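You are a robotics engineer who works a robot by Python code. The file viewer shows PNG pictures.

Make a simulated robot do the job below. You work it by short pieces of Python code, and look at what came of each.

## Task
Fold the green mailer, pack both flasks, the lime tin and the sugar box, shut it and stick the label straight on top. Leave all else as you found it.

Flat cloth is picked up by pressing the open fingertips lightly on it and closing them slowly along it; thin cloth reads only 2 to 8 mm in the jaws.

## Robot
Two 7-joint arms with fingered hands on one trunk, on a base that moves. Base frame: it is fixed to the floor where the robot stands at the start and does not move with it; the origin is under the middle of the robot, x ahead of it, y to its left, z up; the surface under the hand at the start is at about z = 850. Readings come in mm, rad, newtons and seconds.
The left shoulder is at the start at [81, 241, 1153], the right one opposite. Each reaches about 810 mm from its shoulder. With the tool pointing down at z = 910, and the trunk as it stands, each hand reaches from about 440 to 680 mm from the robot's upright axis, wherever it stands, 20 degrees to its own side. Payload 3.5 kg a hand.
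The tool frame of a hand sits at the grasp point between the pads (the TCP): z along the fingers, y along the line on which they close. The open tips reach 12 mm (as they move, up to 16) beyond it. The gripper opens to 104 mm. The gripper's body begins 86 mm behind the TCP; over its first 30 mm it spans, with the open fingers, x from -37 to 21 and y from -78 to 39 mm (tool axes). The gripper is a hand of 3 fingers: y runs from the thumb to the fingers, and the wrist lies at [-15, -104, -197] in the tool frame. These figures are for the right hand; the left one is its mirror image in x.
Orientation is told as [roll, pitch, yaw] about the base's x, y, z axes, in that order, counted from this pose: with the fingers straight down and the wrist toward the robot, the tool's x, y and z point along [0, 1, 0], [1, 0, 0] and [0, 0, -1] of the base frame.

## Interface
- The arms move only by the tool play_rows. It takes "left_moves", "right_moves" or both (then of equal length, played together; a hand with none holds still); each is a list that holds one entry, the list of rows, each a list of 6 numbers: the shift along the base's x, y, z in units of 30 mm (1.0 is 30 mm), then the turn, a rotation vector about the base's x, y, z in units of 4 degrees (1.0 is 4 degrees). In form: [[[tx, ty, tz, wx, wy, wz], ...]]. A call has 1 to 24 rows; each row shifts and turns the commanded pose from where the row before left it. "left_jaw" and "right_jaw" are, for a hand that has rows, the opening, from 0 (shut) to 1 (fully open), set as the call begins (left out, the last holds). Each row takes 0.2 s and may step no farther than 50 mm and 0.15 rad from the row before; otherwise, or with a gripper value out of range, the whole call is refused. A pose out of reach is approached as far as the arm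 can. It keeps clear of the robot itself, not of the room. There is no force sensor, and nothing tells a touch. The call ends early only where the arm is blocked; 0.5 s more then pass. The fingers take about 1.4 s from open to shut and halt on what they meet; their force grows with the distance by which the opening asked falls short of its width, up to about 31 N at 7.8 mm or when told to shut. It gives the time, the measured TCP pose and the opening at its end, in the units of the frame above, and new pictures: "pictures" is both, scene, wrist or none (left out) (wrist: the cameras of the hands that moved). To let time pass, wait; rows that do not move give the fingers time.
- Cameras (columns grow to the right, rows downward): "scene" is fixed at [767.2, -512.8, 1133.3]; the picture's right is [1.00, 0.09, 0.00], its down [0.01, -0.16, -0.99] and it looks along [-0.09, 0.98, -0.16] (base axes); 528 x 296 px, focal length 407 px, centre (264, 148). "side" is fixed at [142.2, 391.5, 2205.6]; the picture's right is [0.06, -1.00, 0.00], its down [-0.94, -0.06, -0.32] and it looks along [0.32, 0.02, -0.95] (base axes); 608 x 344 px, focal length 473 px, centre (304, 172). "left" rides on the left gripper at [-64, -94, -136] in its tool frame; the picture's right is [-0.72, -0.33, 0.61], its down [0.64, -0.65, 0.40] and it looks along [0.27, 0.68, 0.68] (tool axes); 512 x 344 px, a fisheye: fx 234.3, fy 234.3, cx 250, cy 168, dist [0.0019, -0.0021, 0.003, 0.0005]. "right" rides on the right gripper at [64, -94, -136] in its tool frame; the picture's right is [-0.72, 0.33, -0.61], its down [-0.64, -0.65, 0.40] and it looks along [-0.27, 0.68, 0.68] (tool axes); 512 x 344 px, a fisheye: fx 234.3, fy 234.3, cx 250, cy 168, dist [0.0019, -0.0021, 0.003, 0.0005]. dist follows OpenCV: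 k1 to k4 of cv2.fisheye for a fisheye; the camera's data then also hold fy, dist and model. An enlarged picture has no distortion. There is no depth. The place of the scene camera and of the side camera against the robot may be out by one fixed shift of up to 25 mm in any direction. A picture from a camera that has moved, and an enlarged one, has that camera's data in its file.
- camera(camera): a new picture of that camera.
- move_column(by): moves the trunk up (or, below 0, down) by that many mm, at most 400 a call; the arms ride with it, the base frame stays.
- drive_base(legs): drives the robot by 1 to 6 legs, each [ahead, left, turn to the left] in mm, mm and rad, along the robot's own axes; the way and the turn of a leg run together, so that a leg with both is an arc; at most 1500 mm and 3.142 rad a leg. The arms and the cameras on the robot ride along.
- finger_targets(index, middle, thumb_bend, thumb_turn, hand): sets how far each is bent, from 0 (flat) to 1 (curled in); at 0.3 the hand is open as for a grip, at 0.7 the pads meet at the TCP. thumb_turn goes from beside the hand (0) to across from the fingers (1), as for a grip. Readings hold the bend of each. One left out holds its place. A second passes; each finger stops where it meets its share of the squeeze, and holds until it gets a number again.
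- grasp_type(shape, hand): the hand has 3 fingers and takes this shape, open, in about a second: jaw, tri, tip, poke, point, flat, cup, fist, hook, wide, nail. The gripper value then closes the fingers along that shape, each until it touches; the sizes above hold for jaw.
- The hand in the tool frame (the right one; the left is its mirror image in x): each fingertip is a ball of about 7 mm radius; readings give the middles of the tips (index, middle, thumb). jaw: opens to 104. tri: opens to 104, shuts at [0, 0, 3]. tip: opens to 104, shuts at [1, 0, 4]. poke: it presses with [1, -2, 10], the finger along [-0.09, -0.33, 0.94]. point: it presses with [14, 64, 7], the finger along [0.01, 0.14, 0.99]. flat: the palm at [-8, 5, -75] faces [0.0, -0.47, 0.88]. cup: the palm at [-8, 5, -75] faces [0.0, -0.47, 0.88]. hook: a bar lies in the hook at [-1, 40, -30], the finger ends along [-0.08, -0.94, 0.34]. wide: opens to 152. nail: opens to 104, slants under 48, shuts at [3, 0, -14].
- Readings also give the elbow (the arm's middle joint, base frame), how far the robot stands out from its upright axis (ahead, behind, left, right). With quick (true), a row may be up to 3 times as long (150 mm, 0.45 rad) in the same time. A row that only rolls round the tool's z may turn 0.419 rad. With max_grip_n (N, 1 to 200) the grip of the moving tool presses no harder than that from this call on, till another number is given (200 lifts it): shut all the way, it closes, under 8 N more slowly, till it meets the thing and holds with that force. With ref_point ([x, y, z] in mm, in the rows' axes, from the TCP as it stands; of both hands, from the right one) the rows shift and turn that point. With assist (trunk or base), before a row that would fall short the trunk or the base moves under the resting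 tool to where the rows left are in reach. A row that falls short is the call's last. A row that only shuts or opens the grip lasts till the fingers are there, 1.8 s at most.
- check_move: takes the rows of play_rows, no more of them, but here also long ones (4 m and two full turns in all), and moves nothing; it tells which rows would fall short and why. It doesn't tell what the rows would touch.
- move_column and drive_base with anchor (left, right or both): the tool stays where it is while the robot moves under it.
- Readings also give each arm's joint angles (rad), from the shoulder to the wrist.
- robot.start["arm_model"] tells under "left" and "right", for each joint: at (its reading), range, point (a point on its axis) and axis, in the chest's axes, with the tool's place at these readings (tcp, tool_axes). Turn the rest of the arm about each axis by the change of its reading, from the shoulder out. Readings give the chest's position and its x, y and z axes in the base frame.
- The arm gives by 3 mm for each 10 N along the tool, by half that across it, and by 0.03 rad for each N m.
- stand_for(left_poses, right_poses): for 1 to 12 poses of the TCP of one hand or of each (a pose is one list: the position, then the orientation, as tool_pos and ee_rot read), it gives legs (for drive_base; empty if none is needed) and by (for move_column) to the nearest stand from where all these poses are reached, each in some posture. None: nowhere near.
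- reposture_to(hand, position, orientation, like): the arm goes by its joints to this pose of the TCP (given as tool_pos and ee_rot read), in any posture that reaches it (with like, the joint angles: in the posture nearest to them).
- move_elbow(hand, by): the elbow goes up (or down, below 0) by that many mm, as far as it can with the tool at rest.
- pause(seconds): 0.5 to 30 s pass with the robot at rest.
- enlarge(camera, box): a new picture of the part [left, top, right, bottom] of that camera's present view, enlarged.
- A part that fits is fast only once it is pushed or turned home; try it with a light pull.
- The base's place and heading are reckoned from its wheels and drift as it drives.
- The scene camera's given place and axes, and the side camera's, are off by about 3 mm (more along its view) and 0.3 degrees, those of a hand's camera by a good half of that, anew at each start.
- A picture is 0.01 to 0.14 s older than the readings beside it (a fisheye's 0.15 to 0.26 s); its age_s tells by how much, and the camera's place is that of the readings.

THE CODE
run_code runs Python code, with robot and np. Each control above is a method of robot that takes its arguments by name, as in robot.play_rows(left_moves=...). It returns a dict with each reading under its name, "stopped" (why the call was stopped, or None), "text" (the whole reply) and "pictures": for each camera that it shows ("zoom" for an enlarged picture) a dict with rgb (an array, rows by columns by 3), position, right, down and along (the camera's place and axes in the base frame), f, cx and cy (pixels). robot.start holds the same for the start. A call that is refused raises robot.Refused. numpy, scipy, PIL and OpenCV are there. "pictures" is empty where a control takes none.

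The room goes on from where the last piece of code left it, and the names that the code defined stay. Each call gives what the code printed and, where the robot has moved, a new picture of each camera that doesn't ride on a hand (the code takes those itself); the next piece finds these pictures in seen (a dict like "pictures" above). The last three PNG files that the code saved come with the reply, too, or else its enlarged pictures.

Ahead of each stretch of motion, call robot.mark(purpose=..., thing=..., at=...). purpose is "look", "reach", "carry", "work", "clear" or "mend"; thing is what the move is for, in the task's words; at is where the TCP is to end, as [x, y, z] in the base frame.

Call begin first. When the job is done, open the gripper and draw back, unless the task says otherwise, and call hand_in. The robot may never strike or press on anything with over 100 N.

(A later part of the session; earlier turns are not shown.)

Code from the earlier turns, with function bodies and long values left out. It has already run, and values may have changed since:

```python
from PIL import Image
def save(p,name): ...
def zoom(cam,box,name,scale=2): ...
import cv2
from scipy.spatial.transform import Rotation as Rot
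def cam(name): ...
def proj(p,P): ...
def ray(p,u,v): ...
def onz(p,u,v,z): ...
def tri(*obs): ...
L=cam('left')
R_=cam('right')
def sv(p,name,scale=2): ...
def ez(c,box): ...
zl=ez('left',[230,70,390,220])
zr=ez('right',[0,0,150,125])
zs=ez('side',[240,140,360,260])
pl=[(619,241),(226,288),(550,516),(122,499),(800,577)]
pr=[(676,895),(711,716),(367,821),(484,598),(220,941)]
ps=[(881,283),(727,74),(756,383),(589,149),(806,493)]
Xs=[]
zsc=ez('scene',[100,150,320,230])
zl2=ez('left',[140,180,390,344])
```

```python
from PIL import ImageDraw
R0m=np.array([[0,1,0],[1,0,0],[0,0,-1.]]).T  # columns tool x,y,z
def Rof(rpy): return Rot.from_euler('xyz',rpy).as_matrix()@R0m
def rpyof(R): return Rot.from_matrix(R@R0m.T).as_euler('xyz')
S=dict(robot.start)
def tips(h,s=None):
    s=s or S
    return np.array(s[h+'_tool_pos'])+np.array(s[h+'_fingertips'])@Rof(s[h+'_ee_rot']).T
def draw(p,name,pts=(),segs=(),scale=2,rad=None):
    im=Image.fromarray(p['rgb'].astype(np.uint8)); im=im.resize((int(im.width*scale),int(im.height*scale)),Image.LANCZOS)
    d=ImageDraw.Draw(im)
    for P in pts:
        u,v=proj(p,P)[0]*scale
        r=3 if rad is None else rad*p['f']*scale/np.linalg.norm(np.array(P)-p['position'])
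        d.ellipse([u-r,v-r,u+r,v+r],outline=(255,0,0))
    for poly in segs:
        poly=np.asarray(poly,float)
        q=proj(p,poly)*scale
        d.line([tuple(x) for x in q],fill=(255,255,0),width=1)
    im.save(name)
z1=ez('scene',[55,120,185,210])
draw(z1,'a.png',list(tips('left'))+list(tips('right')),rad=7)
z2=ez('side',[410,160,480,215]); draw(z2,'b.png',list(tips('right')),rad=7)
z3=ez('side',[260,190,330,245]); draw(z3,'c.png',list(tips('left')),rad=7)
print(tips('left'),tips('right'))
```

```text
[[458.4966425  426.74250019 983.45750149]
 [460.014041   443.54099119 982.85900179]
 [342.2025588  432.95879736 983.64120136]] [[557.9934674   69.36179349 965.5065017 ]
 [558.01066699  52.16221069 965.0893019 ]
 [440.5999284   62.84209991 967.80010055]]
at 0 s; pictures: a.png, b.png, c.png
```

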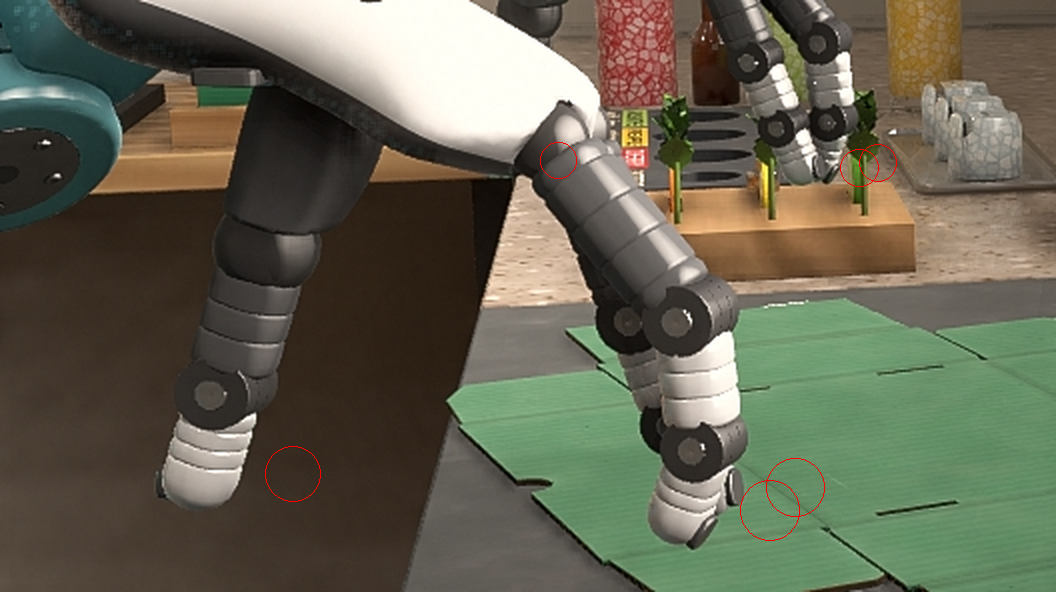

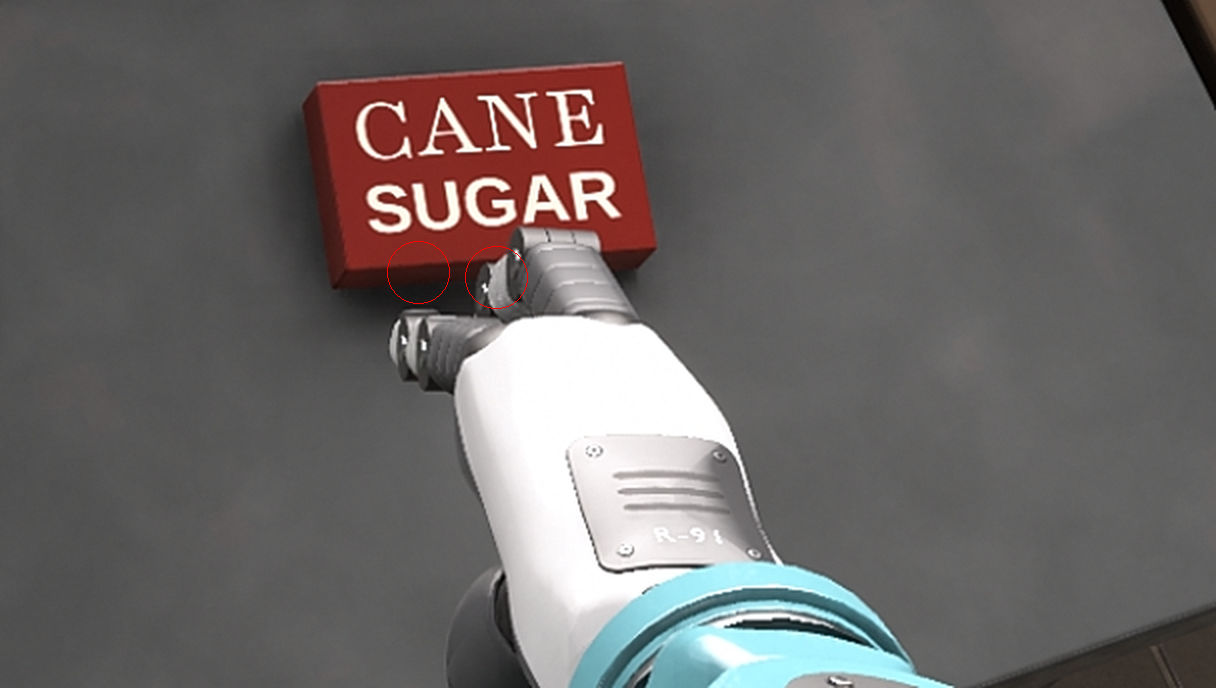

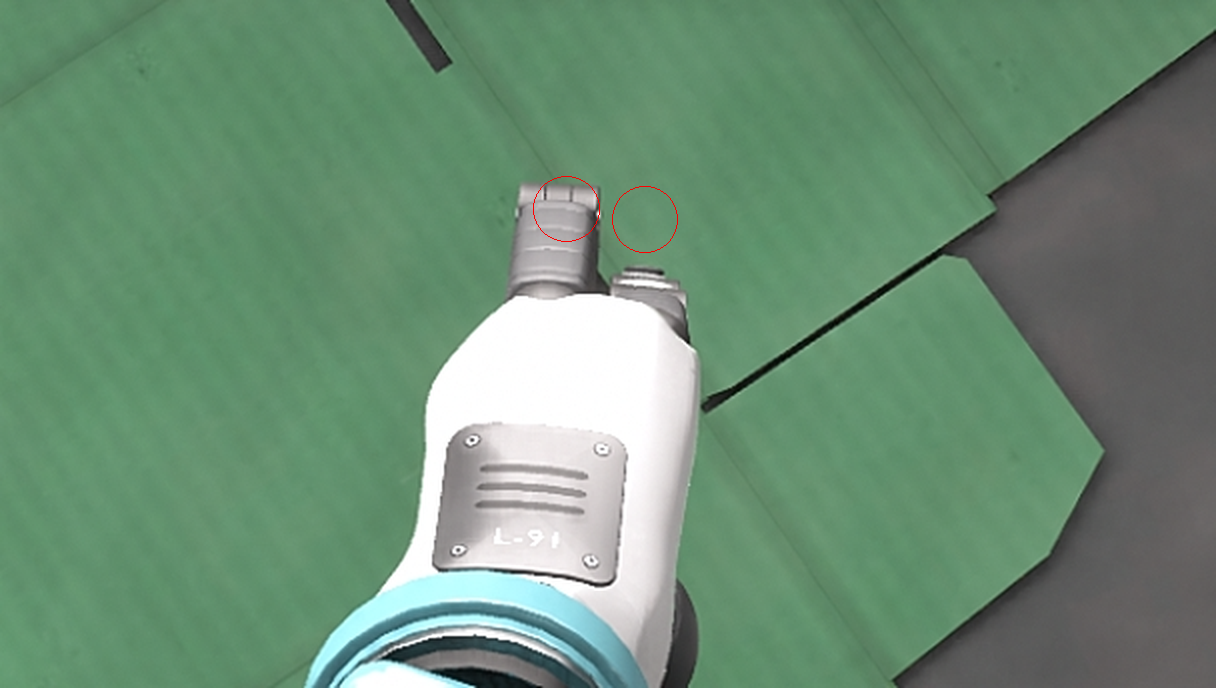

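```python
from scipy.optimize import least_squares
zsl=ez('side',[150,200,290,310])
def adj(p,t,w):
    q=dict(p); Rm=Rot.from_rotvec(w).as_matrix()
    q['position']=np.asarray(p['position'])+t
    for k in('right','down','along'): q[k]=Rm@np.asarray(p[k])
    return q
obs=[] # cam id, pic, point id, u,v
names=list('ABCDE')
for n,a,b,c in zip(names,pl,pr,ps):
    obs+=[('L',zl,n,*a),('R',zr,n,*b),('side',zs,n,*c)]
obs+=[('scene',zsc,'A',461,435),('scene',zsc,'B',739,384),('scene',zsc,'C',374,389),('scene',zsc,'E',233,402)]
# left end
obs+=[('side',zsl,'F',378,621),('scene',zsc,'F',124,199)]
obs+=[('side',zsl,'G',222,357),('scene',zsc,'G',329,178),('L',zl2,'G',80,901)]
obs+=[('side',zsl,'H',551,524),('L',zl2,'H',333,1020)]
obs+=[('side',zsl,'I',804,565),('L',zl2,'I',607,972)]
obs+=[('side',zsl,'J',335,118),('L',zl2,'J',123,596)]
obs+=[('side',zs,'K',503,71),('R',zr,'K',480,516),('scene',zsc,'K',754,316)]
obs+=[('side',zs,'M',711,602),('L',zl,'M',804,910)]
pn=sorted(set(o[2] for o in obs))
tR=tips('right');tL=tips('left')
fo=[('scene',z1,tR[2],200,475),('scene',z1,tR[1],683,511),('scene',z1,tL[0],797,165)]
# E in side was the other chamfer corner
def unpack(x):
    sh=x[:3]; C={}
    for i,c in enumerate(['side','scene','L','R']):
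        C[c]=(x[3+6*i:6+6*i]+(sh if i<2 else 0),x[6+6*i:9+6*i])
    return sh,C,x[27],x[28:].reshape(-1,2)
def res(x):
    sh,C,zt,PP=unpack(x); r=[]
    for c,p,n,u,v in obs:
        P=np.r_[PP[pn.index(n)],zt]
        r+=list((proj(adj(p,*C[c]),P)[0]-np.array([u,v])/2)/0.8)
    for c,p,P,u,v in fo:
        r+=list((proj(adj(p,*C[c]),P)[0]-np.array([u,v])/2)/2)
    r+=list(sh/20)
    for i in range(4):
        r+=list(x[3+6*i:6+6*i]/(2.5 if i<2 else 1.3))+list(x[6+6*i:9+6*i]/(0.004 if i<2 else 0.0025))
    r.append((zt-852)/5)
    return np.array(r)
x0=np.zeros(28+2*len(pn)); x0[27]=850
for i,n in enumerate(pn):
    o=[o for o in obs if o[2]==n][0]; x0[28+2*i:30+2*i]=onz(o[1],o[3]/2,o[4]/2,850)[:2]
sol=least_squares(res,x0,loss='soft_l1'); sh,C,zt,PP=unpack(sol.x)
np.set_printoptions(precision=3,suppress=True,linewidth=160)
print(sh,C,zt); print(dict(zip(pn,PP.round(1).tolist())))
rr=res(sol.x)
for i,o in enumerate(obs): print(o[0],o[2],rr[2*i:2*i+2].round(1),end='; ')
print(rr[2*len(obs):2*len(obs)+6])
```

```text
[18.033  3.3    1.086] {'side': (array([17.919,  2.91 ,  1.772]), array([-0.001,  0.   , -0.003])), 'scene': (array([18.36 ,  3.744,  0.419]), array([ 0.   , -0.003, -0.001])), 'L': (array([ 3.665, -0.295, -1.502]), array([-0.001, -0.001, -0.   ])), 'R': (array([-1.468,  0.628,  1.291]), array([ 0.006, -0.001,  0.001]))} 851.9975384876595
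{'A': [575.2, 285.4], 'B': [686.7, 371.4], 'C': [517.7, 348.4], 'D': [640.1, 443.3], 'E': [460.8, 320.7], 'F': [230.1, 732.4], 'G': [341.8, 819.9], 'H': [276.4, 661.1], 'I': [264.9, 545.9], 'J': [456.3, 784.0], 'K': [681.3, 491.1], 'M': [402.8, 366.8]}
L A [-0.5  0.2]; R A [-0.3  0.9]; side A [ 0.4 -0.4]; L B [ 0.3 -0.2]; R B [ 0.1 -0.9]; side B [0.  0.2]; L C [-0.2 -0.5]; R C [-0.5  0.2]; side C [ 0.3 -0.5]; L D [0.6 0.1]; R D [ 0.3 -0.2]; side D [-0.9 -0. ]; L E [-0.   0.3]; R E [0.1 0.1]; side E [0.1 0.3]; scene A [-0.2  1. ]; scene B [ 0.1 -0.1]; scene C [-0.2 -0.7]; scene E [0.4 0.5]; side F [-0.   0.1]; scene F [0.2 0.5]; side G [-0.3  0.2]; scene G [-0.7 -0.5]; L G [ 0.1 -0.5]; side H [-0.3  0. ]; L H [ 0.3 -0.1]; side I [0.1 0.4]; L I [-0.1 -0.1]; side J [ 0.6 -0.8]; L J [-0.4  1.2]; side K [0.3 0.5]; R K [ 0.3 -0.5]; scene K [ 0.1 -0.7]; side M [-0.5 -0.1]; L M [ 0.1 -0.1]; [ 0.557 -0.459 -1.228  0.133  1.249  0.519]
at 0 s; pictures: 024_zoom.png
```

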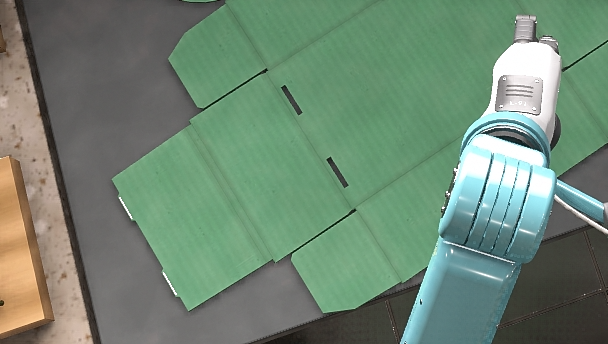

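```python
CAL={'side':C['side'],'scene':C['scene']}
def fix(p,c): return adj(p,*CAL[c]) if c in CAL else p
def ezc(c,box): return fix(ez(c,box),c)
def Rz(a): return Rot.from_rotvec([0,0,a]).as_matrix()
class Fr:
    def __init__(s,o,th): s.o=np.array(o,float); s.th=th; s.R=Rz(th)
    def w(s,p): return s.o+np.asarray(p,float)@s.R.T
    def l(s,p): return (np.asarray(p,float)-s.o)@s.R
B=Fr([458.45,552.3,850],np.radians(37.7))
def boxfor(c,P,m=4):
    p=fix(robot.start['pictures'][c],c); q=proj(p,P); H,W=p['rgb'].shape[:2]
    return [int(max(0,q[:,0].min()-m)),int(max(0,q[:,1].min()-m)),int(min(W,q[:,0].max()+m)),int(min(H,q[:,1].max()+m))]
def rect(pics,F,xr,yr,z,name,s=2,grid=50):
    xs=np.arange(xr[1],xr[0],-1/s); ys=np.arange(yr[1],yr[0],-1/s)
    X,Y=np.meshgrid(xs,ys,indexing='ij')
    P=F.w(np.stack([X.ravel(),Y.ravel(),np.full(X.size,z)],1))
    out=np.zeros(X.shape+(3,),np.uint8)
    for p in pics:
        q=proj(p,P).astype(np.float32)-0.5
        mx=q[:,0].reshape(X.shape);my=q[:,1].reshape(X.shape)
        im=cv2.remap(p['rgb'].astype(np.uint8),mx,my,cv2.INTER_CUBIC)
        H,W=p['rgb'].shape[:2]; ok=(mx>1)&(mx<W-2)&(my>1)&(my<H-2)
        out[ok]=im[ok]
    im=Image.fromarray(out); d=ImageDraw.Draw(im,'RGBA')
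    if grid:
        for x in range(int(np.ceil(xr[0]/grid))*grid,int(xr[1])+1,grid):
            r=(xr[1]-x)*s; d.line([0,r,im.width,r],fill=(255,255,0,60)); d.text((2,r-10),str(x),fill=(255,255,0,255))
        for y in range(int(np.ceil(yr[0]/grid))*grid,int(yr[1])+1,grid):
            c=(yr[1]-y)*s; d.line([c,0,c,im.height],fill=(255,255,0,60)); d.text((c+2,2),str(y),fill=(255,255,0,255))
    im.save(name); return im
tiles=[ezc('side',[0,0,608,344])]+[ezc('side',[x,y,x+120,y+68]) for x in(140,250) for y in (100,160,220,270)]
rect(tiles,B,(-200,440),(-320,320),2,'a.png',s=2)
```

```text
at 0 s; pictures: a.png
```

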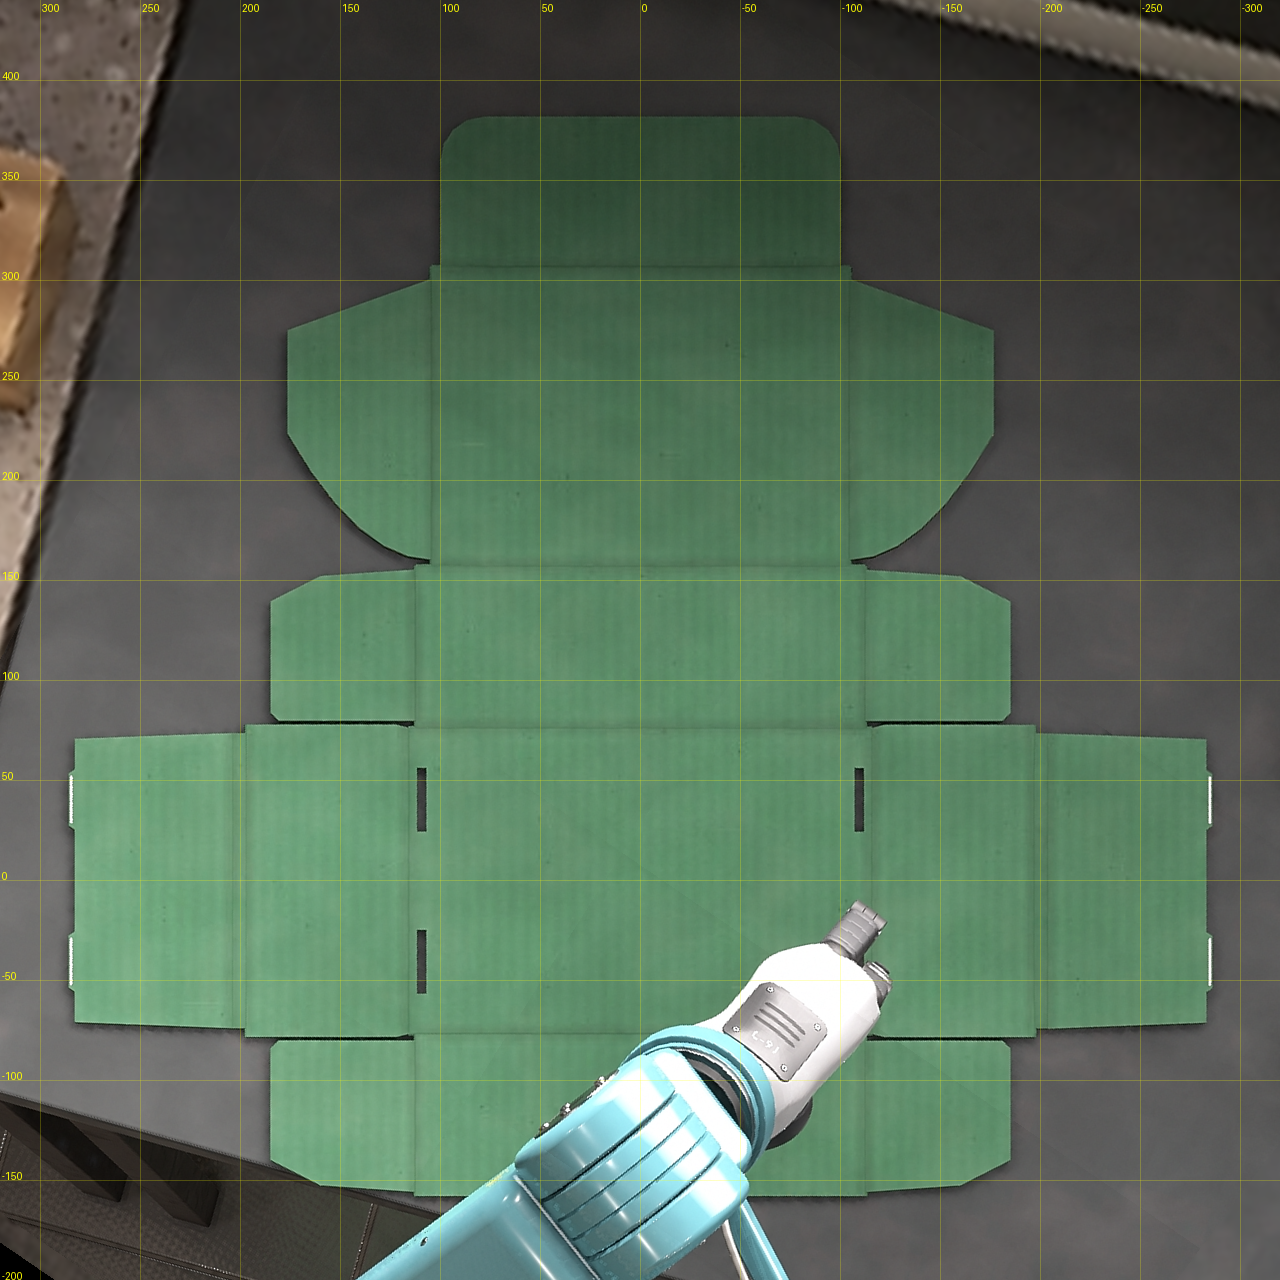

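```python
za=ezc('side',[330,230,608,344]); sv(za,'a.png')
zb=ez('right',[0,230,260,344]); sv(zb,'b.png',1.5)
zc=ezc('scene',[120,165,170,205]); sv(zc,'c.png')
p=fix(robot.start['pictures']['side'],'side')
for z in (100,200,300):
    print(z,[ (onz(p,u,v,z)[:2].round(0).tolist(), round(float(np.hypot(*onz(p,u,v,z)[:2])))) for u,v in[(355,342),(372,326),(395,320),(420,324),(441,338)]])
print([onz(p,u,v,850).round(0) for u,v in [(157,325),(511,200),(111,122),(300,63)]])
print(robot.start['text'])
```

```text
100 [([138.0, 176.0], 224), ([206.0, 106.0], 232), ([236.0, 8.0], 236), ([226.0, -98.0], 246), ([175.0, -185.0], 254)]
200 [([139.0, 187.0], 233), ([204.0, 119.0], 236), ([232.0, 26.0], 234), ([223.0, -74.0], 235), ([174.0, -157.0], 235)]
300 [([140.0, 197.0], 242), ([202.0, 133.0], 242), ([229.0, 45.0], 233), ([220.0, -51.0], 225), ([173.0, -130.0], 217)]
[array([159., 795., 850.]), array([ 570., -201.,  850.]), array([ 754., 1035.,  850.]), array([1001.,  454.,  850.])]
t: 0.0
left_tool_pos: [401.0, 433.1, 986.4]
left_ee_rot: [0.0, -0.001, -0.001]
left_width: 103.7
left_shape: jaw
left_bend: [0.3, 0.3, 0.3, 0.97]
left_fingertips: [[-6.3, 57.5, 3.0], [10.5, 59.0, 3.6], [-0.2, -58.8, 2.7]]
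left_joint angles: [0.098, 0.983, 0.632, 2.257, 1.127, -1.71, 0.279]
left_elbow: [92.6, 501.4, 996.4]
right_tool_pos: [499.6, 62.8, 968.9]
right_ee_rot: [0.001, 0.0, 0.001]
right_width: 103.7
right_shape: jaw
right_bend: [0.3, 0.3, 0.3, 0.97]
right_fingertips: [[6.5, 58.4, 3.4], [-10.7, 58.4, 3.8], [0.1, -59.0, 1.1]]
right_joint angles: [1.567, 0.038, -1.349, 1.695, -2.386, 1.784, -1.676]
right_elbow: [380.9, -221.7, 1105.0]
trunk travel left (down, up): [-250.0, 504.0]
robot x, y, heading: [0.8, 0.4, -0.002]
stands out: [576.0, 240.0, 572.0, 299.0]
chest position: [62.3, 0.8, 1156.5]
chest axes: [[0.9853, 0.0, -0.1709], [0.0, 1.0, 0.0], [0.1709, 0.0, 0.9853]]
at 0 s; pictures: a.png, b.png, c.png
```

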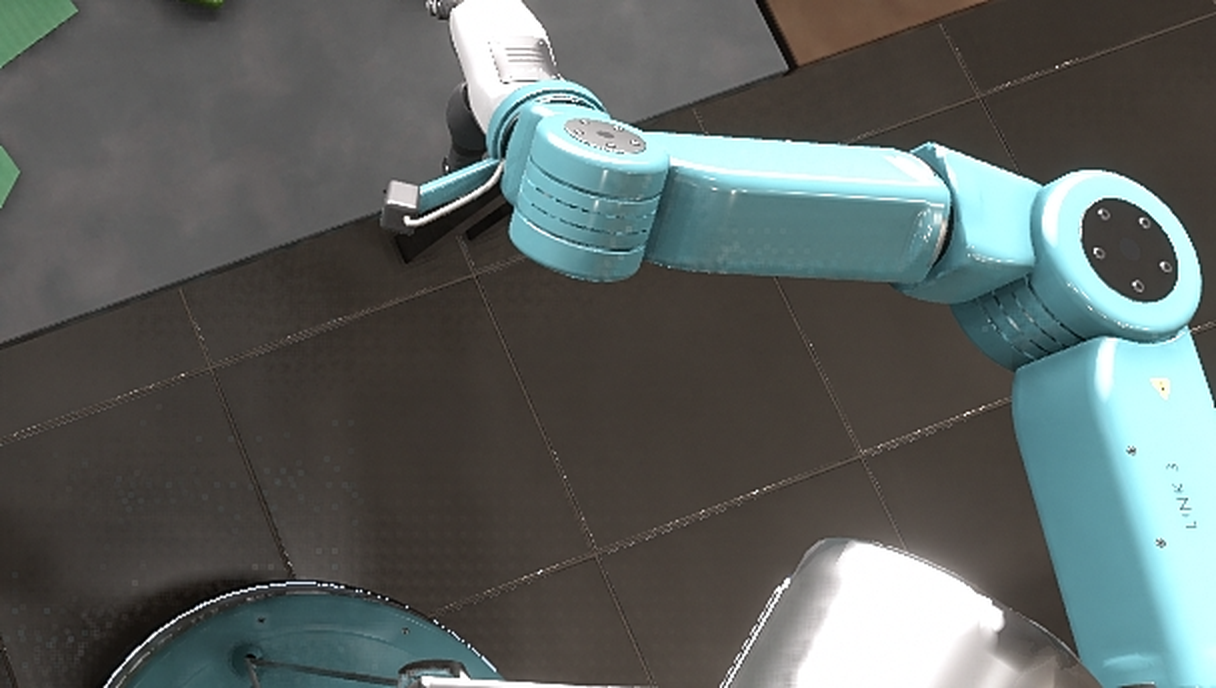

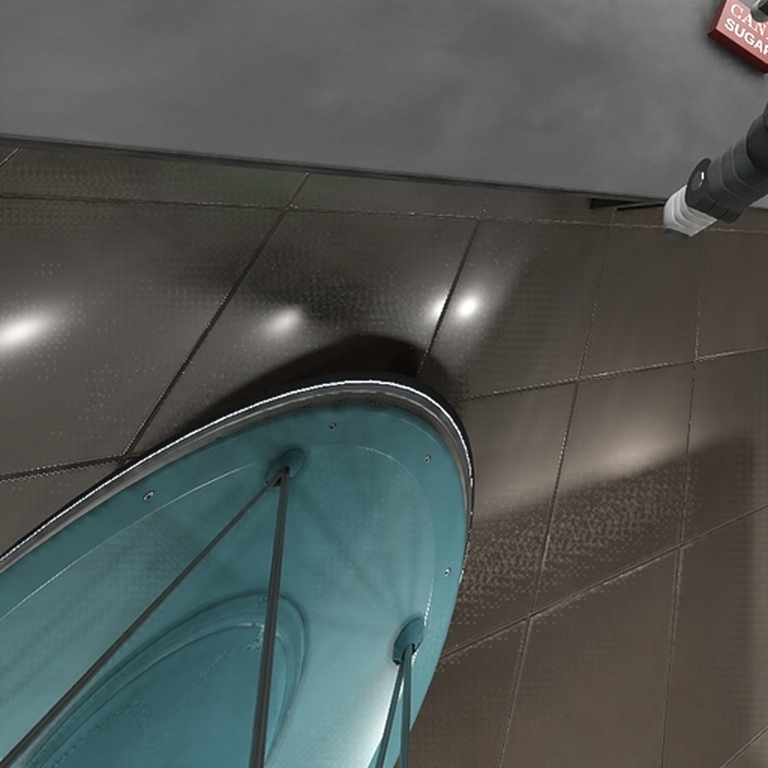

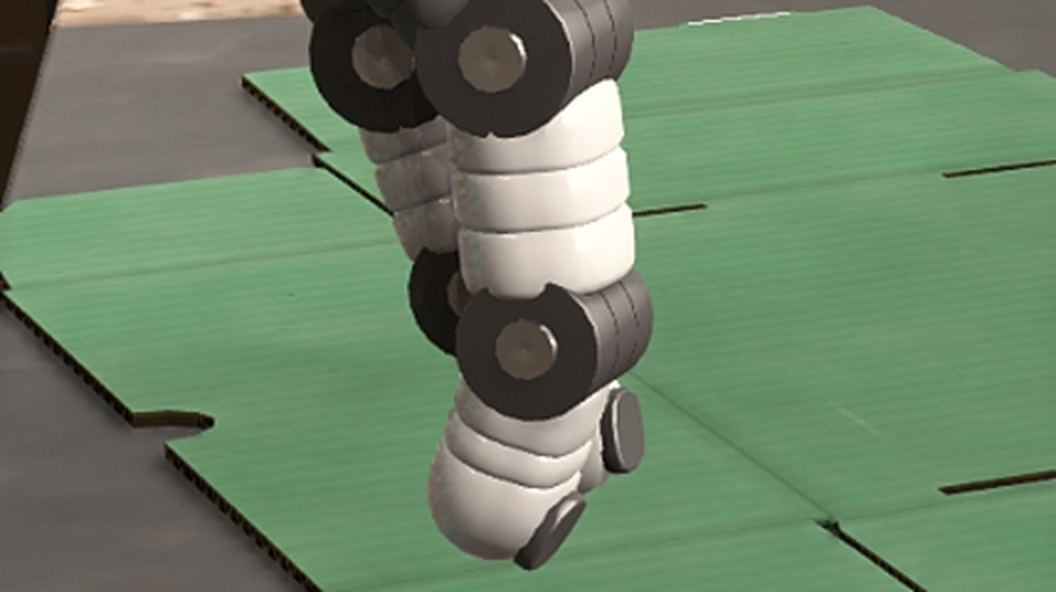

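```python
AM=robot.start['arm_model']
def rotv(a,t):
    a=np.asarray(a,float);K=np.array([[0,-a[2],a[1]],[a[2],0,-a[0]],[-a[1],a[0],0]])
    return np.eye(3)+np.sin(t)*K+(1-np.cos(t))*K@K
AMn={h:dict(at=np.array(AM[h]['at']),rng=np.array(AM[h]['range']),pt=np.array(AM[h]['point']),ax=np.array(AM[h]['axis'])/np.linalg.norm(AM[h]['axis'],axis=1)[:,None],tcp=np.array(AM[h]['tcp']),R=Rot.from_matrix(np.array(AM[h]['tool_axes']).T).as_matrix()) for h in('left','right')}
def fk(h,q,ch):
    m=AMn[h]; Rc,pc=ch; R=Rc.copy(); t=pc.copy(); pts=[];axs=[]
    for i in range(7):
        p=R@m['pt'][i]+t; a=R@m['ax'][i]; pts.append(p);axs.append(a)
        Q=rotv(a,q[i]-m['at'][i]); R=Q@R; t=Q@(t-p)+p
    return R@m['tcp']+t,R@m['R'],np.array(pts),np.array(axs)
def chest(s=None):
    s=s or S
    return (np.array(s['chest axes']).T,np.array(s['chest position'],float))
def ik(h,P,R,q0,ch,it=60,qpref=None):
    q=np.array(q0,float); m=AMn[h]
    for k in range(it):
        p,Rr,pts,axs=fk(h,q,ch)
        e=np.r_[(P-p)/300,Rot.from_matrix(R@Rr.T).as_rotvec()]
        J=np.vstack([np.cross(axs,p-pts).T/300,axs.T])
        n=np.linalg.norm(e)
        if n<1e-3 and (qpref is None or k>it//2): break
        if n>0.4: e*=0.4/n
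        Jp=J.T@np.linalg.inv(J@J.T+2e-3*np.eye(6))
        dq=Jp@e
        mid=m['rng'].mean(1);hw=(m['rng'][:,1]-m['rng'][:,0])/2
        g=-((q-mid)/hw)**7*0.15
        if qpref is not None: g=g+0.1*(qpref-q)
        if k<it-12: dq+=(np.eye(7)-Jp@J)@g
        q=np.clip(q+dq,m['rng'][:,0]+0.02,m['rng'][:,1]-0.02)
    p,Rr,pts,axs=fk(h,q,ch)
    return q,np.linalg.norm(P-p),np.linalg.norm(Rot.from_matrix(R@Rr.T).as_rotvec()),pts
for h in('left','right'):
    p,R,pts,axs=fk(h,S[h+'_joint angles'],chest()); print(p,S[h+'_tool_pos'],rpyof(R),pts[3],S[h+'_elbow'])
def ori(yaw=0,pitch=0,roll=0):
    # yaw about z; pitch>0: fingers side up (tool z points ahead); roll about the hand's forward axis (deg)
    return Rz(np.radians(yaw))@rotv([1,0,0],np.radians(roll))@rotv([0,1,0],-np.radians(pitch))@R0m
Rc=chest()[0]
def chbox(D,dz=0,y=0): return (Rc,np.array([-D+62,y,1156.5-850+dz]))
tests=[('front scoop',(-150,-50,20),ori(10,25)),('front end',(-30,-50,80),ori(10,25)),('hold',(0,-60,10),ori(60,0)),('hold90',(0,-150,10),ori(90,0)),
('side scoop',(0,-280,20),ori(90,25)),('side top',(0,-100,150),ori(90,0)),('pinch',(0,-112,30),ori(90,0)),('dustflap',(200,-170,15),ori(45,20)),('ear',(120,-190,15),ori(90,20)),('hook far',(340,0,5),ori(0,0)),('lidtop',(100,0,300),ori(0,30)),('lidflap',(90,-150,180),ori(45,45))]
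qL=np.array(S['left_joint angles']); mir=np.array([1,1,-1,1,-1,1,-1])
for D,dz in[(520,0),(520,100),(470,100),(570,50)]:
    print('D',D,'dz',dz)
    for n,P,R in tests:
        out=''
        for q0 in(np.array(S['right_joint angles']),qL*mir):
            q,e,er,pts=ik('right',np.array(P,float),R,q0,chbox(D,dz))
            out+=f' | {q.round(1)} e{e:.0f} elz{pts[3][2]:.0f}'
        print(f'{n:12s}',out)
```

```text
[401.042 434.869 987.313] [401.0, 433.1, 986.4] [ 0.001 -0.    -0.001] [ 93.804 501.739 998.639] [92.6, 501.4, 996.4]
[500.602  65.037 969.216] [499.6, 62.8, 968.9] [-0.001 -0.001  0.002] [ 380.94  -223.126 1106.516] [380.9, -221.7, 1105.0]
D 520 dz 0
front scoop   | [ 2.  -0.2 -2.5  2.5 -2.7  1.8 -0.3] e4 elz362 | [-0.1  0.1 -0.8  2.5 -0.6 -1.3  0.5] e4 elz6
front end     | [ 1.9  0.4 -2.1  2.3 -2.8  1.5 -1.2] e0 elz330 | [ 0.3 -0.2 -0.5  2.3 -0.4 -1.4  0.1] e0 elz13
hold          | [ 1.7  0.6 -1.8  1.7 -1.8  0.7 -3. ] e0 elz285 | [ 0.7 -0.1 -0.1  1.7  0.4 -1.8 -0.7] e0 elz55
hold90        | [ 1.2  0.6 -0.9  1.4 -1.6  1.4 -3. ] e43 elz177 | [ 0.9  0.3 -0.3  1.5  1.1 -1.8 -1. ] e0 elz98
side scoop    | [ 1.9  0.8 -2.5  1.1 -2.8 -1.3 -2.2] e25 elz319 | [ 1.   0.8 -0.6  1.1  2.  -1.6 -1.5] e0 elz161
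side top      | [ 1.4  0.5 -0.8  1.5 -1.6  1.6 -3. ] e32 elz225 | [ 1.2  0.3 -0.4  1.5  1.3 -1.9 -0.7] e0 elz168
pinch         | [ 1.2  0.5 -1.   1.4 -1.6  1.3 -3. ] e39 elz187 | [ 0.9  0.2 -0.3  1.5  1.  -1.8 -1. ] e0 elz97
dustflap      | [ 1.3  0.4 -0.8  0.7 -1.6  0.8 -3. ] e42 elz192 | [ 1.1  0.2 -0.2  0.8  1.  -1.  -0.9] e0 elz145
ear           | [ 1.3  0.3 -0.6  0.6 -1.5  1.5 -3. ] e80 elz197 | [ 1.3  0.4 -0.6  0.5  1.7 -1.6 -1.6] e24 elz199
hook far      | [ 1.5 -0.1 -1.9  0.6 -1.2  0.8 -2.6] e283 elz227 | [ 2.4 -0.   1.2  0.1  0.7  2.   1.7] e799 elz489
lidtop        | [ 1.9  0.2 -1.4  1.7 -2.5  1.6 -1.8] e0 elz359 | [ 1.2 -0.3 -0.4  1.7 -0.4 -1.7  0.4] e0 elz181
lidflap       | [ 1.6  1.  -1.6  1.8 -2.4  0.  -2.3] e0 elz285 | [ 0.7  0.4 -0.1  1.8  1.2 -1.  -0.5] e0 elz76
D 520 dz 100
front scoop   | [ 1.7 -0.2 -2.5  2.2 -2.8  1.8 -0.4] e34 elz363 | [-0.1  0.3 -0.8  2.2 -0.8 -1.   0.8] e0 elz115
front end     | [ 2.   0.  -2.5  2.1 -2.8  1.4 -0.5] e5 elz451 | [ 0.2  0.  -0.6  2.1 -0.4 -1.1  0.4] e0 elz101
hold          | [ 1.8  0.4 -2.3  1.6 -1.8  0.2 -2.8] e0 elz390 | [ 0.6  0.  -0.3  1.6  0.5 -1.4 -0.7] e0 elz134
hold90        | [ 1.1  0.5 -1.   1.1 -1.6  1.2 -3. ] e52 elz248 | [ 0.8  0.4 -0.5  1.3  1.2 -1.5 -1.2] e0 elz186
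side scoop    | [ 1.5  0.7 -2.4  0.7 -2.8 -1.3 -2.3] e0 elz330 | [ 1.   0.7 -0.9  0.8  2.1 -1.5 -1.9] e0 elz248
side top      | [ 1.3  0.5 -1.   1.5 -1.6  1.4 -3. ] e37 elz295 | [ 0.9  0.1 -0.3  1.5  1.  -1.9 -0.9] e0 elz203
pinch         | [ 1.2  0.5 -1.1  1.2 -1.6  1.2 -3. ] e47 elz257 | [ 0.8  0.3 -0.4  1.4  1.1 -1.6 -1.1] e0 elz178
dustflap      | [ 1.4  0.2 -2.4  0.2 -2.6 -0.7 -1.7] e2 elz280 | [ 1.2  0.1 -0.4  0.2  1.5 -0.8 -1.5] e2 elz280
ear           | [ 1.2  0.  -2.5  0.1 -2.7 -1.8 -1.9] e233 elz218 | [ 1.5 -0.  -0.8  0.1  1.8 -1.6 -2.3] e183 elz359
hook far      | [ 1.5 -0.1 -2.   0.5 -1.4  0.7 -2.5] e212 elz318 | [ 2.9  2.5  1.4  0.1 -0.6  2.  -3. ] e1112 elz157
lidtop        | [ 1.7  0.3 -1.5  1.8 -2.7  1.5 -1.6] e0 elz405 | [ 0.9 -0.3 -0.5  1.8 -0.5 -1.5  0.4] e0 elz210
lidflap       | [ 1.2  1.  -1.3  1.7 -2.8 -0.1 -2.3] e0 elz306 | [ 0.7  0.7 -0.5  1.7  1.5 -0.5 -0.7] e0 elz202
D 470 dz 100
front scoop   | [ 1.6 -0.3 -2.5  2.3 -2.8  2.  -0.3] e42 elz332 | [-0.2  0.3 -0.9  2.3 -0.9 -1.   0.9] e0 elz128
front end     | [ 2.  -0.  -2.5  2.3 -2.8  1.6 -0.5] e7 elz444 | [ 0.   0.1 -0.7  2.3 -0.5 -1.1  0.5] e0 elz101
hold          | [ 1.4  0.6 -1.8  1.8 -2.2  0.6 -2.8] e0 elz316 | [ 0.4  0.  -0.3  1.8  0.5 -1.5 -0.6] e0 elz116
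hold90        | [ 1.   0.7 -1.1  1.5 -1.6  1.1 -3. ] e45 elz249 | [ 0.6  0.4 -0.5  1.6  1.2 -1.5 -1.1] e0 elz165
side scoop    | [ 1.7  0.8 -2.5  1.1 -2.8 -1.2 -2.4] e2 elz365 | [ 0.8  0.9 -0.7  1.1  2.1 -1.4 -1.8] e0 elz237
side top      | [ 1.2  0.6 -1.   1.7 -1.6  1.3 -3. ] e31 elz292 | [ 0.8  0.2 -0.3  1.8  1.1 -1.9 -0.8] e0 elz183
pinch         | [ 1.1  0.6 -1.2  1.6 -1.6  1.  -3. ] e40 elz264 | [ 0.6  0.3 -0.4  1.6  1.  -1.6 -1. ] e0 elz153
dustflap      | [ 1.6  0.4 -2.4  1.  -2.2 -0.4 -2.2] e0 elz348 | [ 0.9  0.3 -0.5  1.   1.3 -0.8 -1. ] e0 elz199
ear           | [ 1.4  0.3 -2.5  0.2 -2.8 -1.4 -2.1] e2 elz280 | [ 1.2  0.3 -0.7  0.2  1.7 -1.5 -1.9] e2 elz280
hook far      | [ 1.7  0.  -2.3  0.9 -1.4  0.6 -2. ] e189 elz357 | [ 1.4 -0.2  1.2  0.3  1.4  0.8  2.9] e360 elz323
lidtop        | [ 1.8  0.3 -1.6  1.9 -2.7  1.7 -1.5] e0 elz416 | [ 0.8 -0.3 -0.6  1.9 -0.5 -1.6  0.4] e0 elz190
lidflap       | [ 1.   1.1 -1.1  1.9 -2.8  0.  -2.3] e0 elz292 | [ 0.5  0.8 -0.4  1.9  1.4 -0.4 -0.5] e0 elz199
D 570 dz 50
front scoop   | [ 1.9 -0.1 -2.5  2.3 -2.8  1.7 -0.4] e11 elz378 | [-0.   0.1 -0.7  2.3 -0.5 -1.1  0.5] e0 elz53
front end     | [ 1.9  0.3 -2.3  2.1 -2.8  1.3 -1. ] e13 elz391 | [ 0.3 -0.1 -0.5  2.1 -0.3 -1.2  0.2] e0 elz62
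hold          | [ 1.6  0.5 -1.8  1.4 -1.6  0.6 -3. ] e12 elz301 | [ 0.8 -0.1 -0.2  1.4  0.5 -1.5 -0.7] e0 elz118
hold90        | [ 1.3  0.3 -1.   0.8 -1.6  1.3 -3. ] e57 elz236 | [ 1.   0.3 -0.5  1.1  1.2 -1.6 -1.2] e0 elz172
side scoop    | [ 1.4  0.4 -2.4  0.2 -2.8 -1.6 -2.1] e0 elz251 | [ 1.3  0.5 -0.7  0.2  1.9 -1.7 -2. ] e0 elz249
side top      | [ 1.4  0.4 -0.9  1.1 -1.6  1.5 -3. ] e42 elz282 | [ 1.2  0.1 -0.3  1.2  1.  -1.9 -1. ] e0 elz211
pinch         | [ 1.3  0.3 -1.   0.9 -1.6  1.3 -3. ] e52 elz240 | [ 1.   0.2 -0.4  1.1  1.  -1.6 -1.2] e0 elz170
dustflap      | [ 1.4  0.1 -2.5  0.1 -2.6 -0.9 -1.5] e66 elz240 | [ 1.3  0.2 -0.7  0.3  1.7 -0.8 -1.3] e50 elz247
ear           | [ 1.6  0.  -0.6  0.1 -1.5  1.5 -3. ] e227 elz340 | [ 2.9 -0.4 -1.2  0.1  1.3 -1.7 -3. ] e819 elz609
hook far      | [ 1.6  0.2 -1.9  1.2 -1.6  0.7 -2.2] e341 elz303 | [ 1.5 -0.4  1.5  1.   1.5  0.9  2.7] e460 elz273
lidtop        | [ 1.8  0.2 -1.5  1.5 -2.6  1.4 -1.8] e0 elz381 | [ 1.1 -0.3 -0.4  1.5 -0.4 -1.5  0.4] e0 elz215
lidflap       | [ 1.6  0.9 -1.7  1.5 -2.6 -0.1 -2.3] e0 elz313 | [ 0.8  0.5 -0.3  1.5  1.4 -0.8 -0.7] e0 elz149
at 0 s; pictures: none, as the robot has not moved
```

```python
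def upd(r):
    global S
    for k,v in r.items():
        if k not in('pictures','text'): S[k]=v
    if r.get('stopped'): print('STOPPED:',r['stopped'])
    return r
goal=B.w([-470,0,0]); th=B.th
x,y,hd=S['robot x, y, heading']
dth=th-hd; d=Rz(-hd)[:2,:2]@(goal[:2]-[x,y])
V=np.array([[np.sin(dth),-(1-np.cos(dth))],[1-np.cos(dth),np.sin(dth)]])/dth
leg=np.linalg.solve(V,d); print(goal,leg,dth)
robot.mark(purpose='reach',thing='green mailer',at=[float(v) for v in B.w([30,63,200])])
r=upd(robot.move_column(by=80))
r=upd(robot.drive_base(legs=[[float(leg[0]),float(leg[1]),float(dth)]]))
print(r['text'])
```

```text
[ 86.575 264.882 850.   ] [169.463 226.846] 0.6599891280018623
t: 4.1
left_tool_pos: [126.4, 848.0, 1066.0]
left_ee_rot: [-0.001, 0.001, 0.672]
left_width: 103.7
left_shape: jaw
left_bend: [0.3, 0.3, 0.3, 0.97]
left_fingertips: [[-6.3, 57.5, 3.0], [10.5, 59.0, 3.6], [-0.2, -58.8, 2.7]]
left_joint angles: [0.094, 1.044, 0.506, 2.185, 1.114, -1.637, 0.304]
left_elbow: [-171.3, 704.4, 1096.5]
right_tool_pos: [434.7, 620.7, 1048.5]
right_ee_rot: [-0.002, 0.0, 0.673]
right_width: 103.7
right_shape: jaw
right_bend: [0.3, 0.3, 0.3, 0.97]
right_fingertips: [[6.5, 58.4, 3.4], [-10.7, 58.4, 3.8], [0.1, -59.0, 1.1]]
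right_joint angles: [1.772, 0.052, -1.642, 1.599, -2.124, 1.499, -1.555]
right_elbow: [505.0, 304.6, 1263.2]
trunk travel left (down, up): [-331.0, 423.0]
robot x, y, heading: [83.6, 257.9, 0.673]
stands out: [576.0, 240.0, 580.0, 299.0]
chest position: [112.1, 283.1, 1237.9]
chest axes: [[0.778, 0.6196, -0.1038], [-0.623, 0.7822, -0.0003], [0.081, 0.0649, 0.9946]]
at 4 s; pictures: scene, side
```

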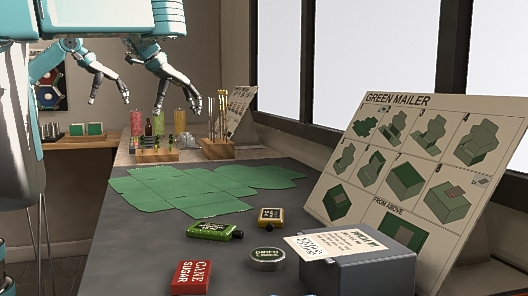

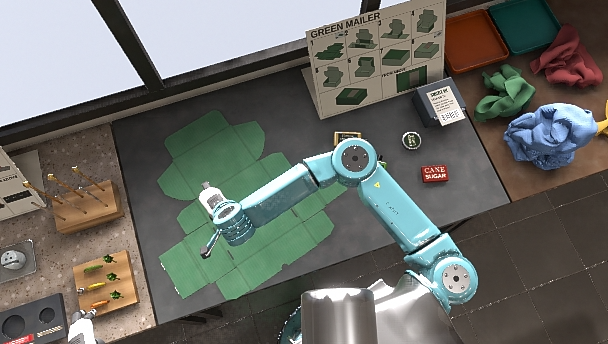

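```python
B=Fr([458.45,552.3,849],np.radians(37.7))
HZ=1.5
def hinge(p,a,deg):
    Q=rotv(a,np.radians(deg)); p=np.array(p,float); T=np.eye(4);T[:3,:3]=Q;T[:3,3]=p-Q@p; return T
def model(A=None,zoff=3):
    A=A or {}; g=lambda k:A.get(k,0); out={}; Ts={}
    def put(n,T,poly):
        P=np.array([[x,y,zoff,1] for x,y in poly]); out[n]=(P@T.T)[:,:3]; Ts[n]=T
    I=np.eye(4)
    put('base',I,[(-76.5,-116),(76.5,-116),(76.5,116),(-76.5,116)])
    for sx,n in((-1,'F'),(1,'K')):
        T=hinge([sx*76.5,0,HZ],[0,-sx,0],g(n))
        put(n,T,[(sx*76.5,-113),(sx*157.5,-113),(sx*157.5,113),(sx*76.5,113)])
        for sy,m in((1,'l'),(-1,'r')):
            Te=T@hinge([0,sy*113,HZ],[sy,0,0],g(n+m))
            put(n+m,Te,[(sx*80.5,sy*113),(sx*80.5,sy*181.5),(sx*84,sy*185),(sx*139.5,sy*185),(sx*152,sy*160),(sx*155,sy*113)])
    Tl=T@hinge([157.5,0,HZ],[0,-1,0],g('L'))
    put('L',Tl,[(157.5,-105),(307,-105),(307,105),(157.5,105)])
    put('T',Tl@hinge([307,0,HZ],[0,-1,0],g('T')),[(307,-100),(360,-100),(372,-95),(379,-87),(382,-77),(382,77),(379,87),(372,95),(360,100),(307,100)])
    for sy,m in((1,'l'),(-1,'r')):
        put('D'+m,Tl@hinge([0,sy*105,HZ],[sy,0,0],g('D'+m)),[(160,sy*105),(162,sy*117),(167,sy*129),(176,sy*141),(198,sy*161),(223,sy*177),(275,sy*177),(300,sy*105)])
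        T1=hinge([0,sy*116,HZ],[sy,0,0],g('S'+m)); put('S'+m,T1,[(-78,sy*116),(-78,sy*197.5),(78,sy*197.5),(78,sy*116)])
        T2=T1@hinge([0,sy*197.5,HZ],[sy,0,0],g('P'+m)); put('P'+m,T2,[(-73.5,sy*197.5),(-73.5,sy*204),(73.5,sy*204),(73.5,sy*197.5)])
        T3=T2@hinge([0,sy*204,HZ],[sy,0,0],g('I'+m)); put('I'+m,T3,[(-73.3,sy*204),(-71,sy*283),(-55,sy*283),(-53,sy*286),(-28,sy*286),(-26,sy*283),(26,sy*283),(28,sy*286),(53,sy*286),(55,sy*283),(71,sy*283),(73.3,sy*204)])
        for sx in(1,-1): put(f'slot{sx}{m}',I,[(sx*24.5,sy*107),(sx*56,sy*107),(sx*56,sy*112),(sx*24.5,sy*112)])
    model.Ts=Ts
    return out
def dense(poly,n=6):
    poly=np.vstack([poly,poly[:1]]); return np.vstack([np.linspace(a,b,n) for a,b in zip(poly[:-1],poly[1:])])
def over(p,name,A=None,F=None,scale=2,pts=(),only=None,zoff=3):
    F=F or B; segs=[]
    for n,poly in model(A,zoff).items():
        if only and n not in only: continue
        W=F.w(dense(poly))
        if ((W-p['position'])@p['along']).min()>5: segs.append(W)
    draw(p,name,pts=pts,segs=segs,scale=scale,rad=7)
Lc=cam('left');Rc_=cam('right')
over(Lc,'a.png');over(Rc_,'b.png')
```

```text
at 4 s; pictures: a.png, b.png
```

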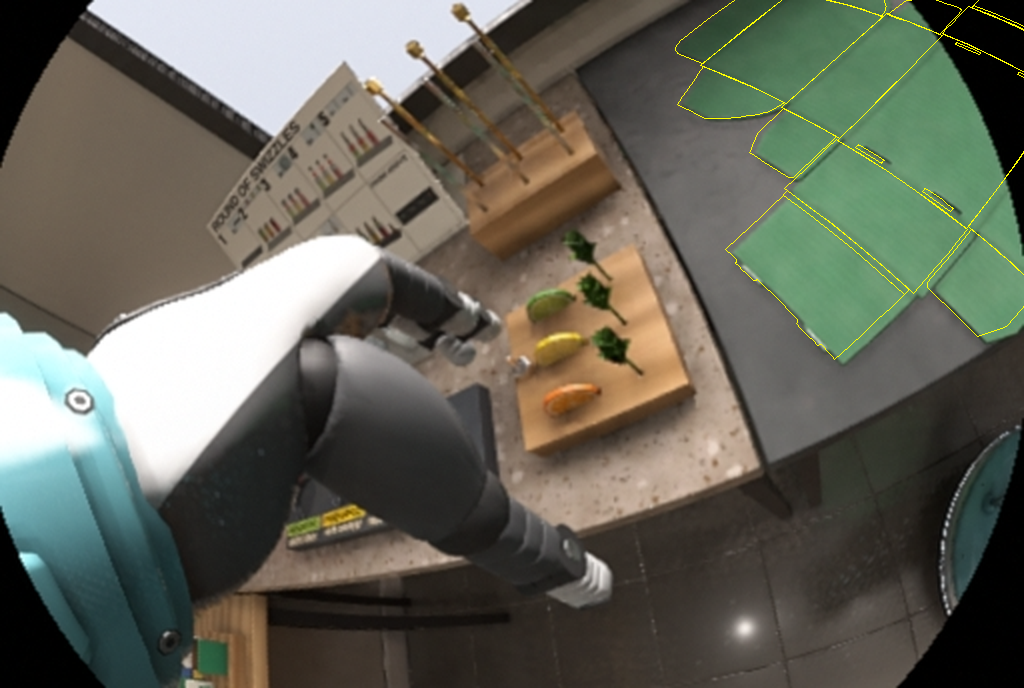

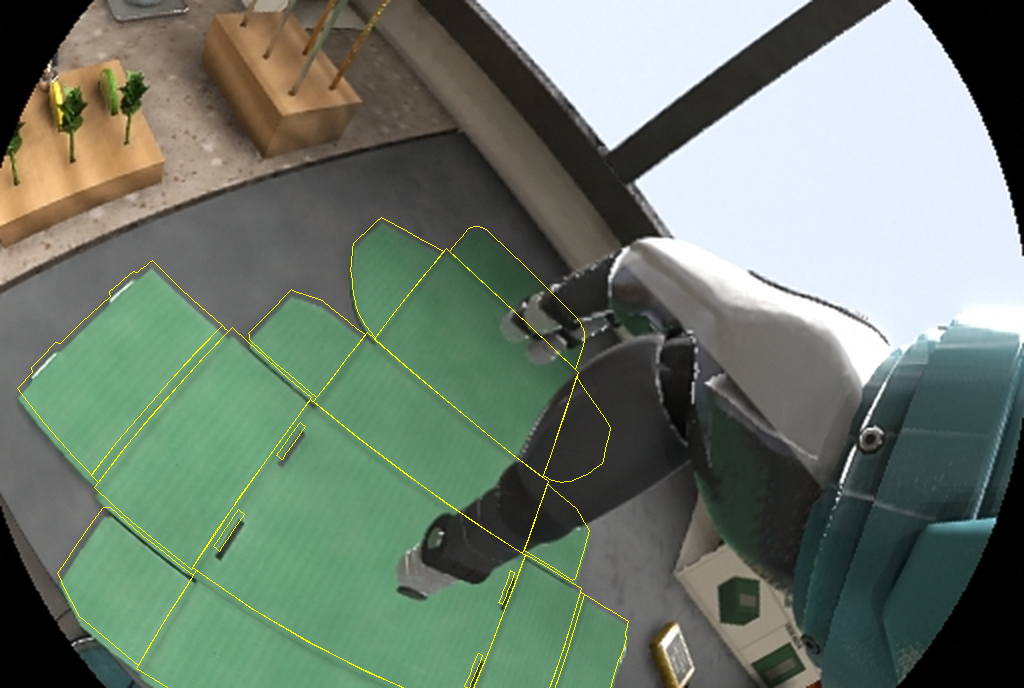

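```python
from scipy.ndimage import map_coordinates, gaussian_filter
def green(p):
    a=p['rgb'].astype(float); return gaussian_filter((a[...,1]-0.5*(a[...,0]+a[...,2]))/(a.sum(2)/3+25),0.7)
def samples(A=None,only=None,step=8,zoff=3):
    out=[]
    for n,poly in model(A,zoff).items():
        if n.startswith('slot') or (only and n not in only): continue
        c=poly.mean(0)
        for i in range(len(poly)):
            a,b=poly[i],poly[(i+1)%len(poly)]; Ln=np.linalg.norm(b-a)
            if Ln<14: continue
            for t in np.arange(5,Ln-4,step)/Ln: out.append((n,i,t))
    return out
def spos(sm,A=None,zoff=3):
    M=model(A,zoff);P=[];N=[]
    for n,i,t in sm:
        poly=M[n];a,b=poly[i],poly[(i+1)%len(poly)];p=a+(b-a)*t;e=(b-a)/np.linalg.norm(b-a);o=p-poly.mean(0);o-=e*(o@e)
        P.append(p);N.append((o/np.linalg.norm(o),e))
    return np.array(P),np.array(N)
def match(p,F,sm,A=None,rng=14,zoff=3):
    g=green(p);P,N=spos(sm,A,zoff);W=F.w(P);q=proj(p,W);qe=proj(p,F.w(P+N[:,1]))-q;qo=proj(p,F.w(P+N[:,0]))-q
    n=np.stack([qe[:,1],-qe[:,0]],1);n/=np.linalg.norm(n,axis=1)[:,None];n*=np.sign((n*qo).sum(1))[:,None]
    H,Wd=g.shape;s=np.arange(-rng,rng+.01,0.5);out=[]
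    for k in range(len(P)):
        if (W[k]-p['position'])@p['along']<10 or not(rng<q[k,0]<Wd-rng and rng<q[k,1]<H-rng): continue
        xy=q[k]+s[:,None]*n[k]-0.5;v=map_coordinates(g,[xy[:,1],xy[:,0]],order=1)
        hi,lo=v[:4].mean(),v[-4:].mean()
        if hi<0.15 or lo>0.08: continue
        j=np.argmax(v<(hi+lo)/2)
        if j==0: continue
        t=s[j-1]+0.5*(v[j-1]-(hi+lo)/2)/(v[j-1]-v[j]); out.append((k,q[k]+t*n[k],n[k]))
    return out
def fitflat(pics,F0,only=None,A=None,freez=False,rngs=(16,8,5)):
    sm=samples(A,only);P,_=spos(sm,A);x=np.r_[F0.o,F0.th*200]
    mk=lambda x:Fr([x[0],x[1],x[2] if freez else F0.o[2]],x[3]/200)
    for rg in rngs:
        ms=[match(p,mk(x),sm,A,rg) for p in pics]
        def f(x):
            r=[]
            for p,m in zip(pics,ms):
                if m: r+=list(((proj(p,mk(x).w(P[[k for k,_,_ in m]]))-np.array([u for _,u,_ in m]))*np.array([n for _,_,n in m])).sum(1))
            return np.array(r)
        x=least_squares(f,x,loss='cauchy',f_scale=1.0).x
    print('fit',mk(x).o.round(1),round(np.degrees(x[3]/200),2),'n',[len(m) for m in ms],'med',np.median(abs(f(x))).round(2))
    return mk(x)
pR=[ez('right',b) for b in([0,110,170,344],[100,90,300,220],[200,220,340,344])]
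pL=[ez('left',b) for b in([330,0,512,190],)]
for pics in(pR,pL,pR+pL):
    for fz in(False,True): F_=fitflat(pics,B,freez=fz)
pS=[ezc('side',[140,100,360,225]),ezc('side',[140,200,360,320])]
fitflat(pS,B)
over(pR[0],'a.png',F=F_)
```

```text
fit [456.6 546.  849. ] 37.75 n [190, 67, 29] med 0.29
fit [456.6 545.9 848.7] 37.76 n [190, 67, 28] med 0.29
fit [452.5 546.4 849. ] 37.55 n [148] med 0.53
fit [450.4 546.9 851.5] 37.69 n [150] med 0.17
fit [456.5 546.  849. ] 37.76 n [190, 67, 29, 132] med 0.3
fit [456.5 545.9 848.6] 37.76 n [190, 67, 28, 134] med 0.31
fit [457.9 552.1 849. ] 37.65 n [141, 110] med 0.51
at 4 s; pictures: a.png
```

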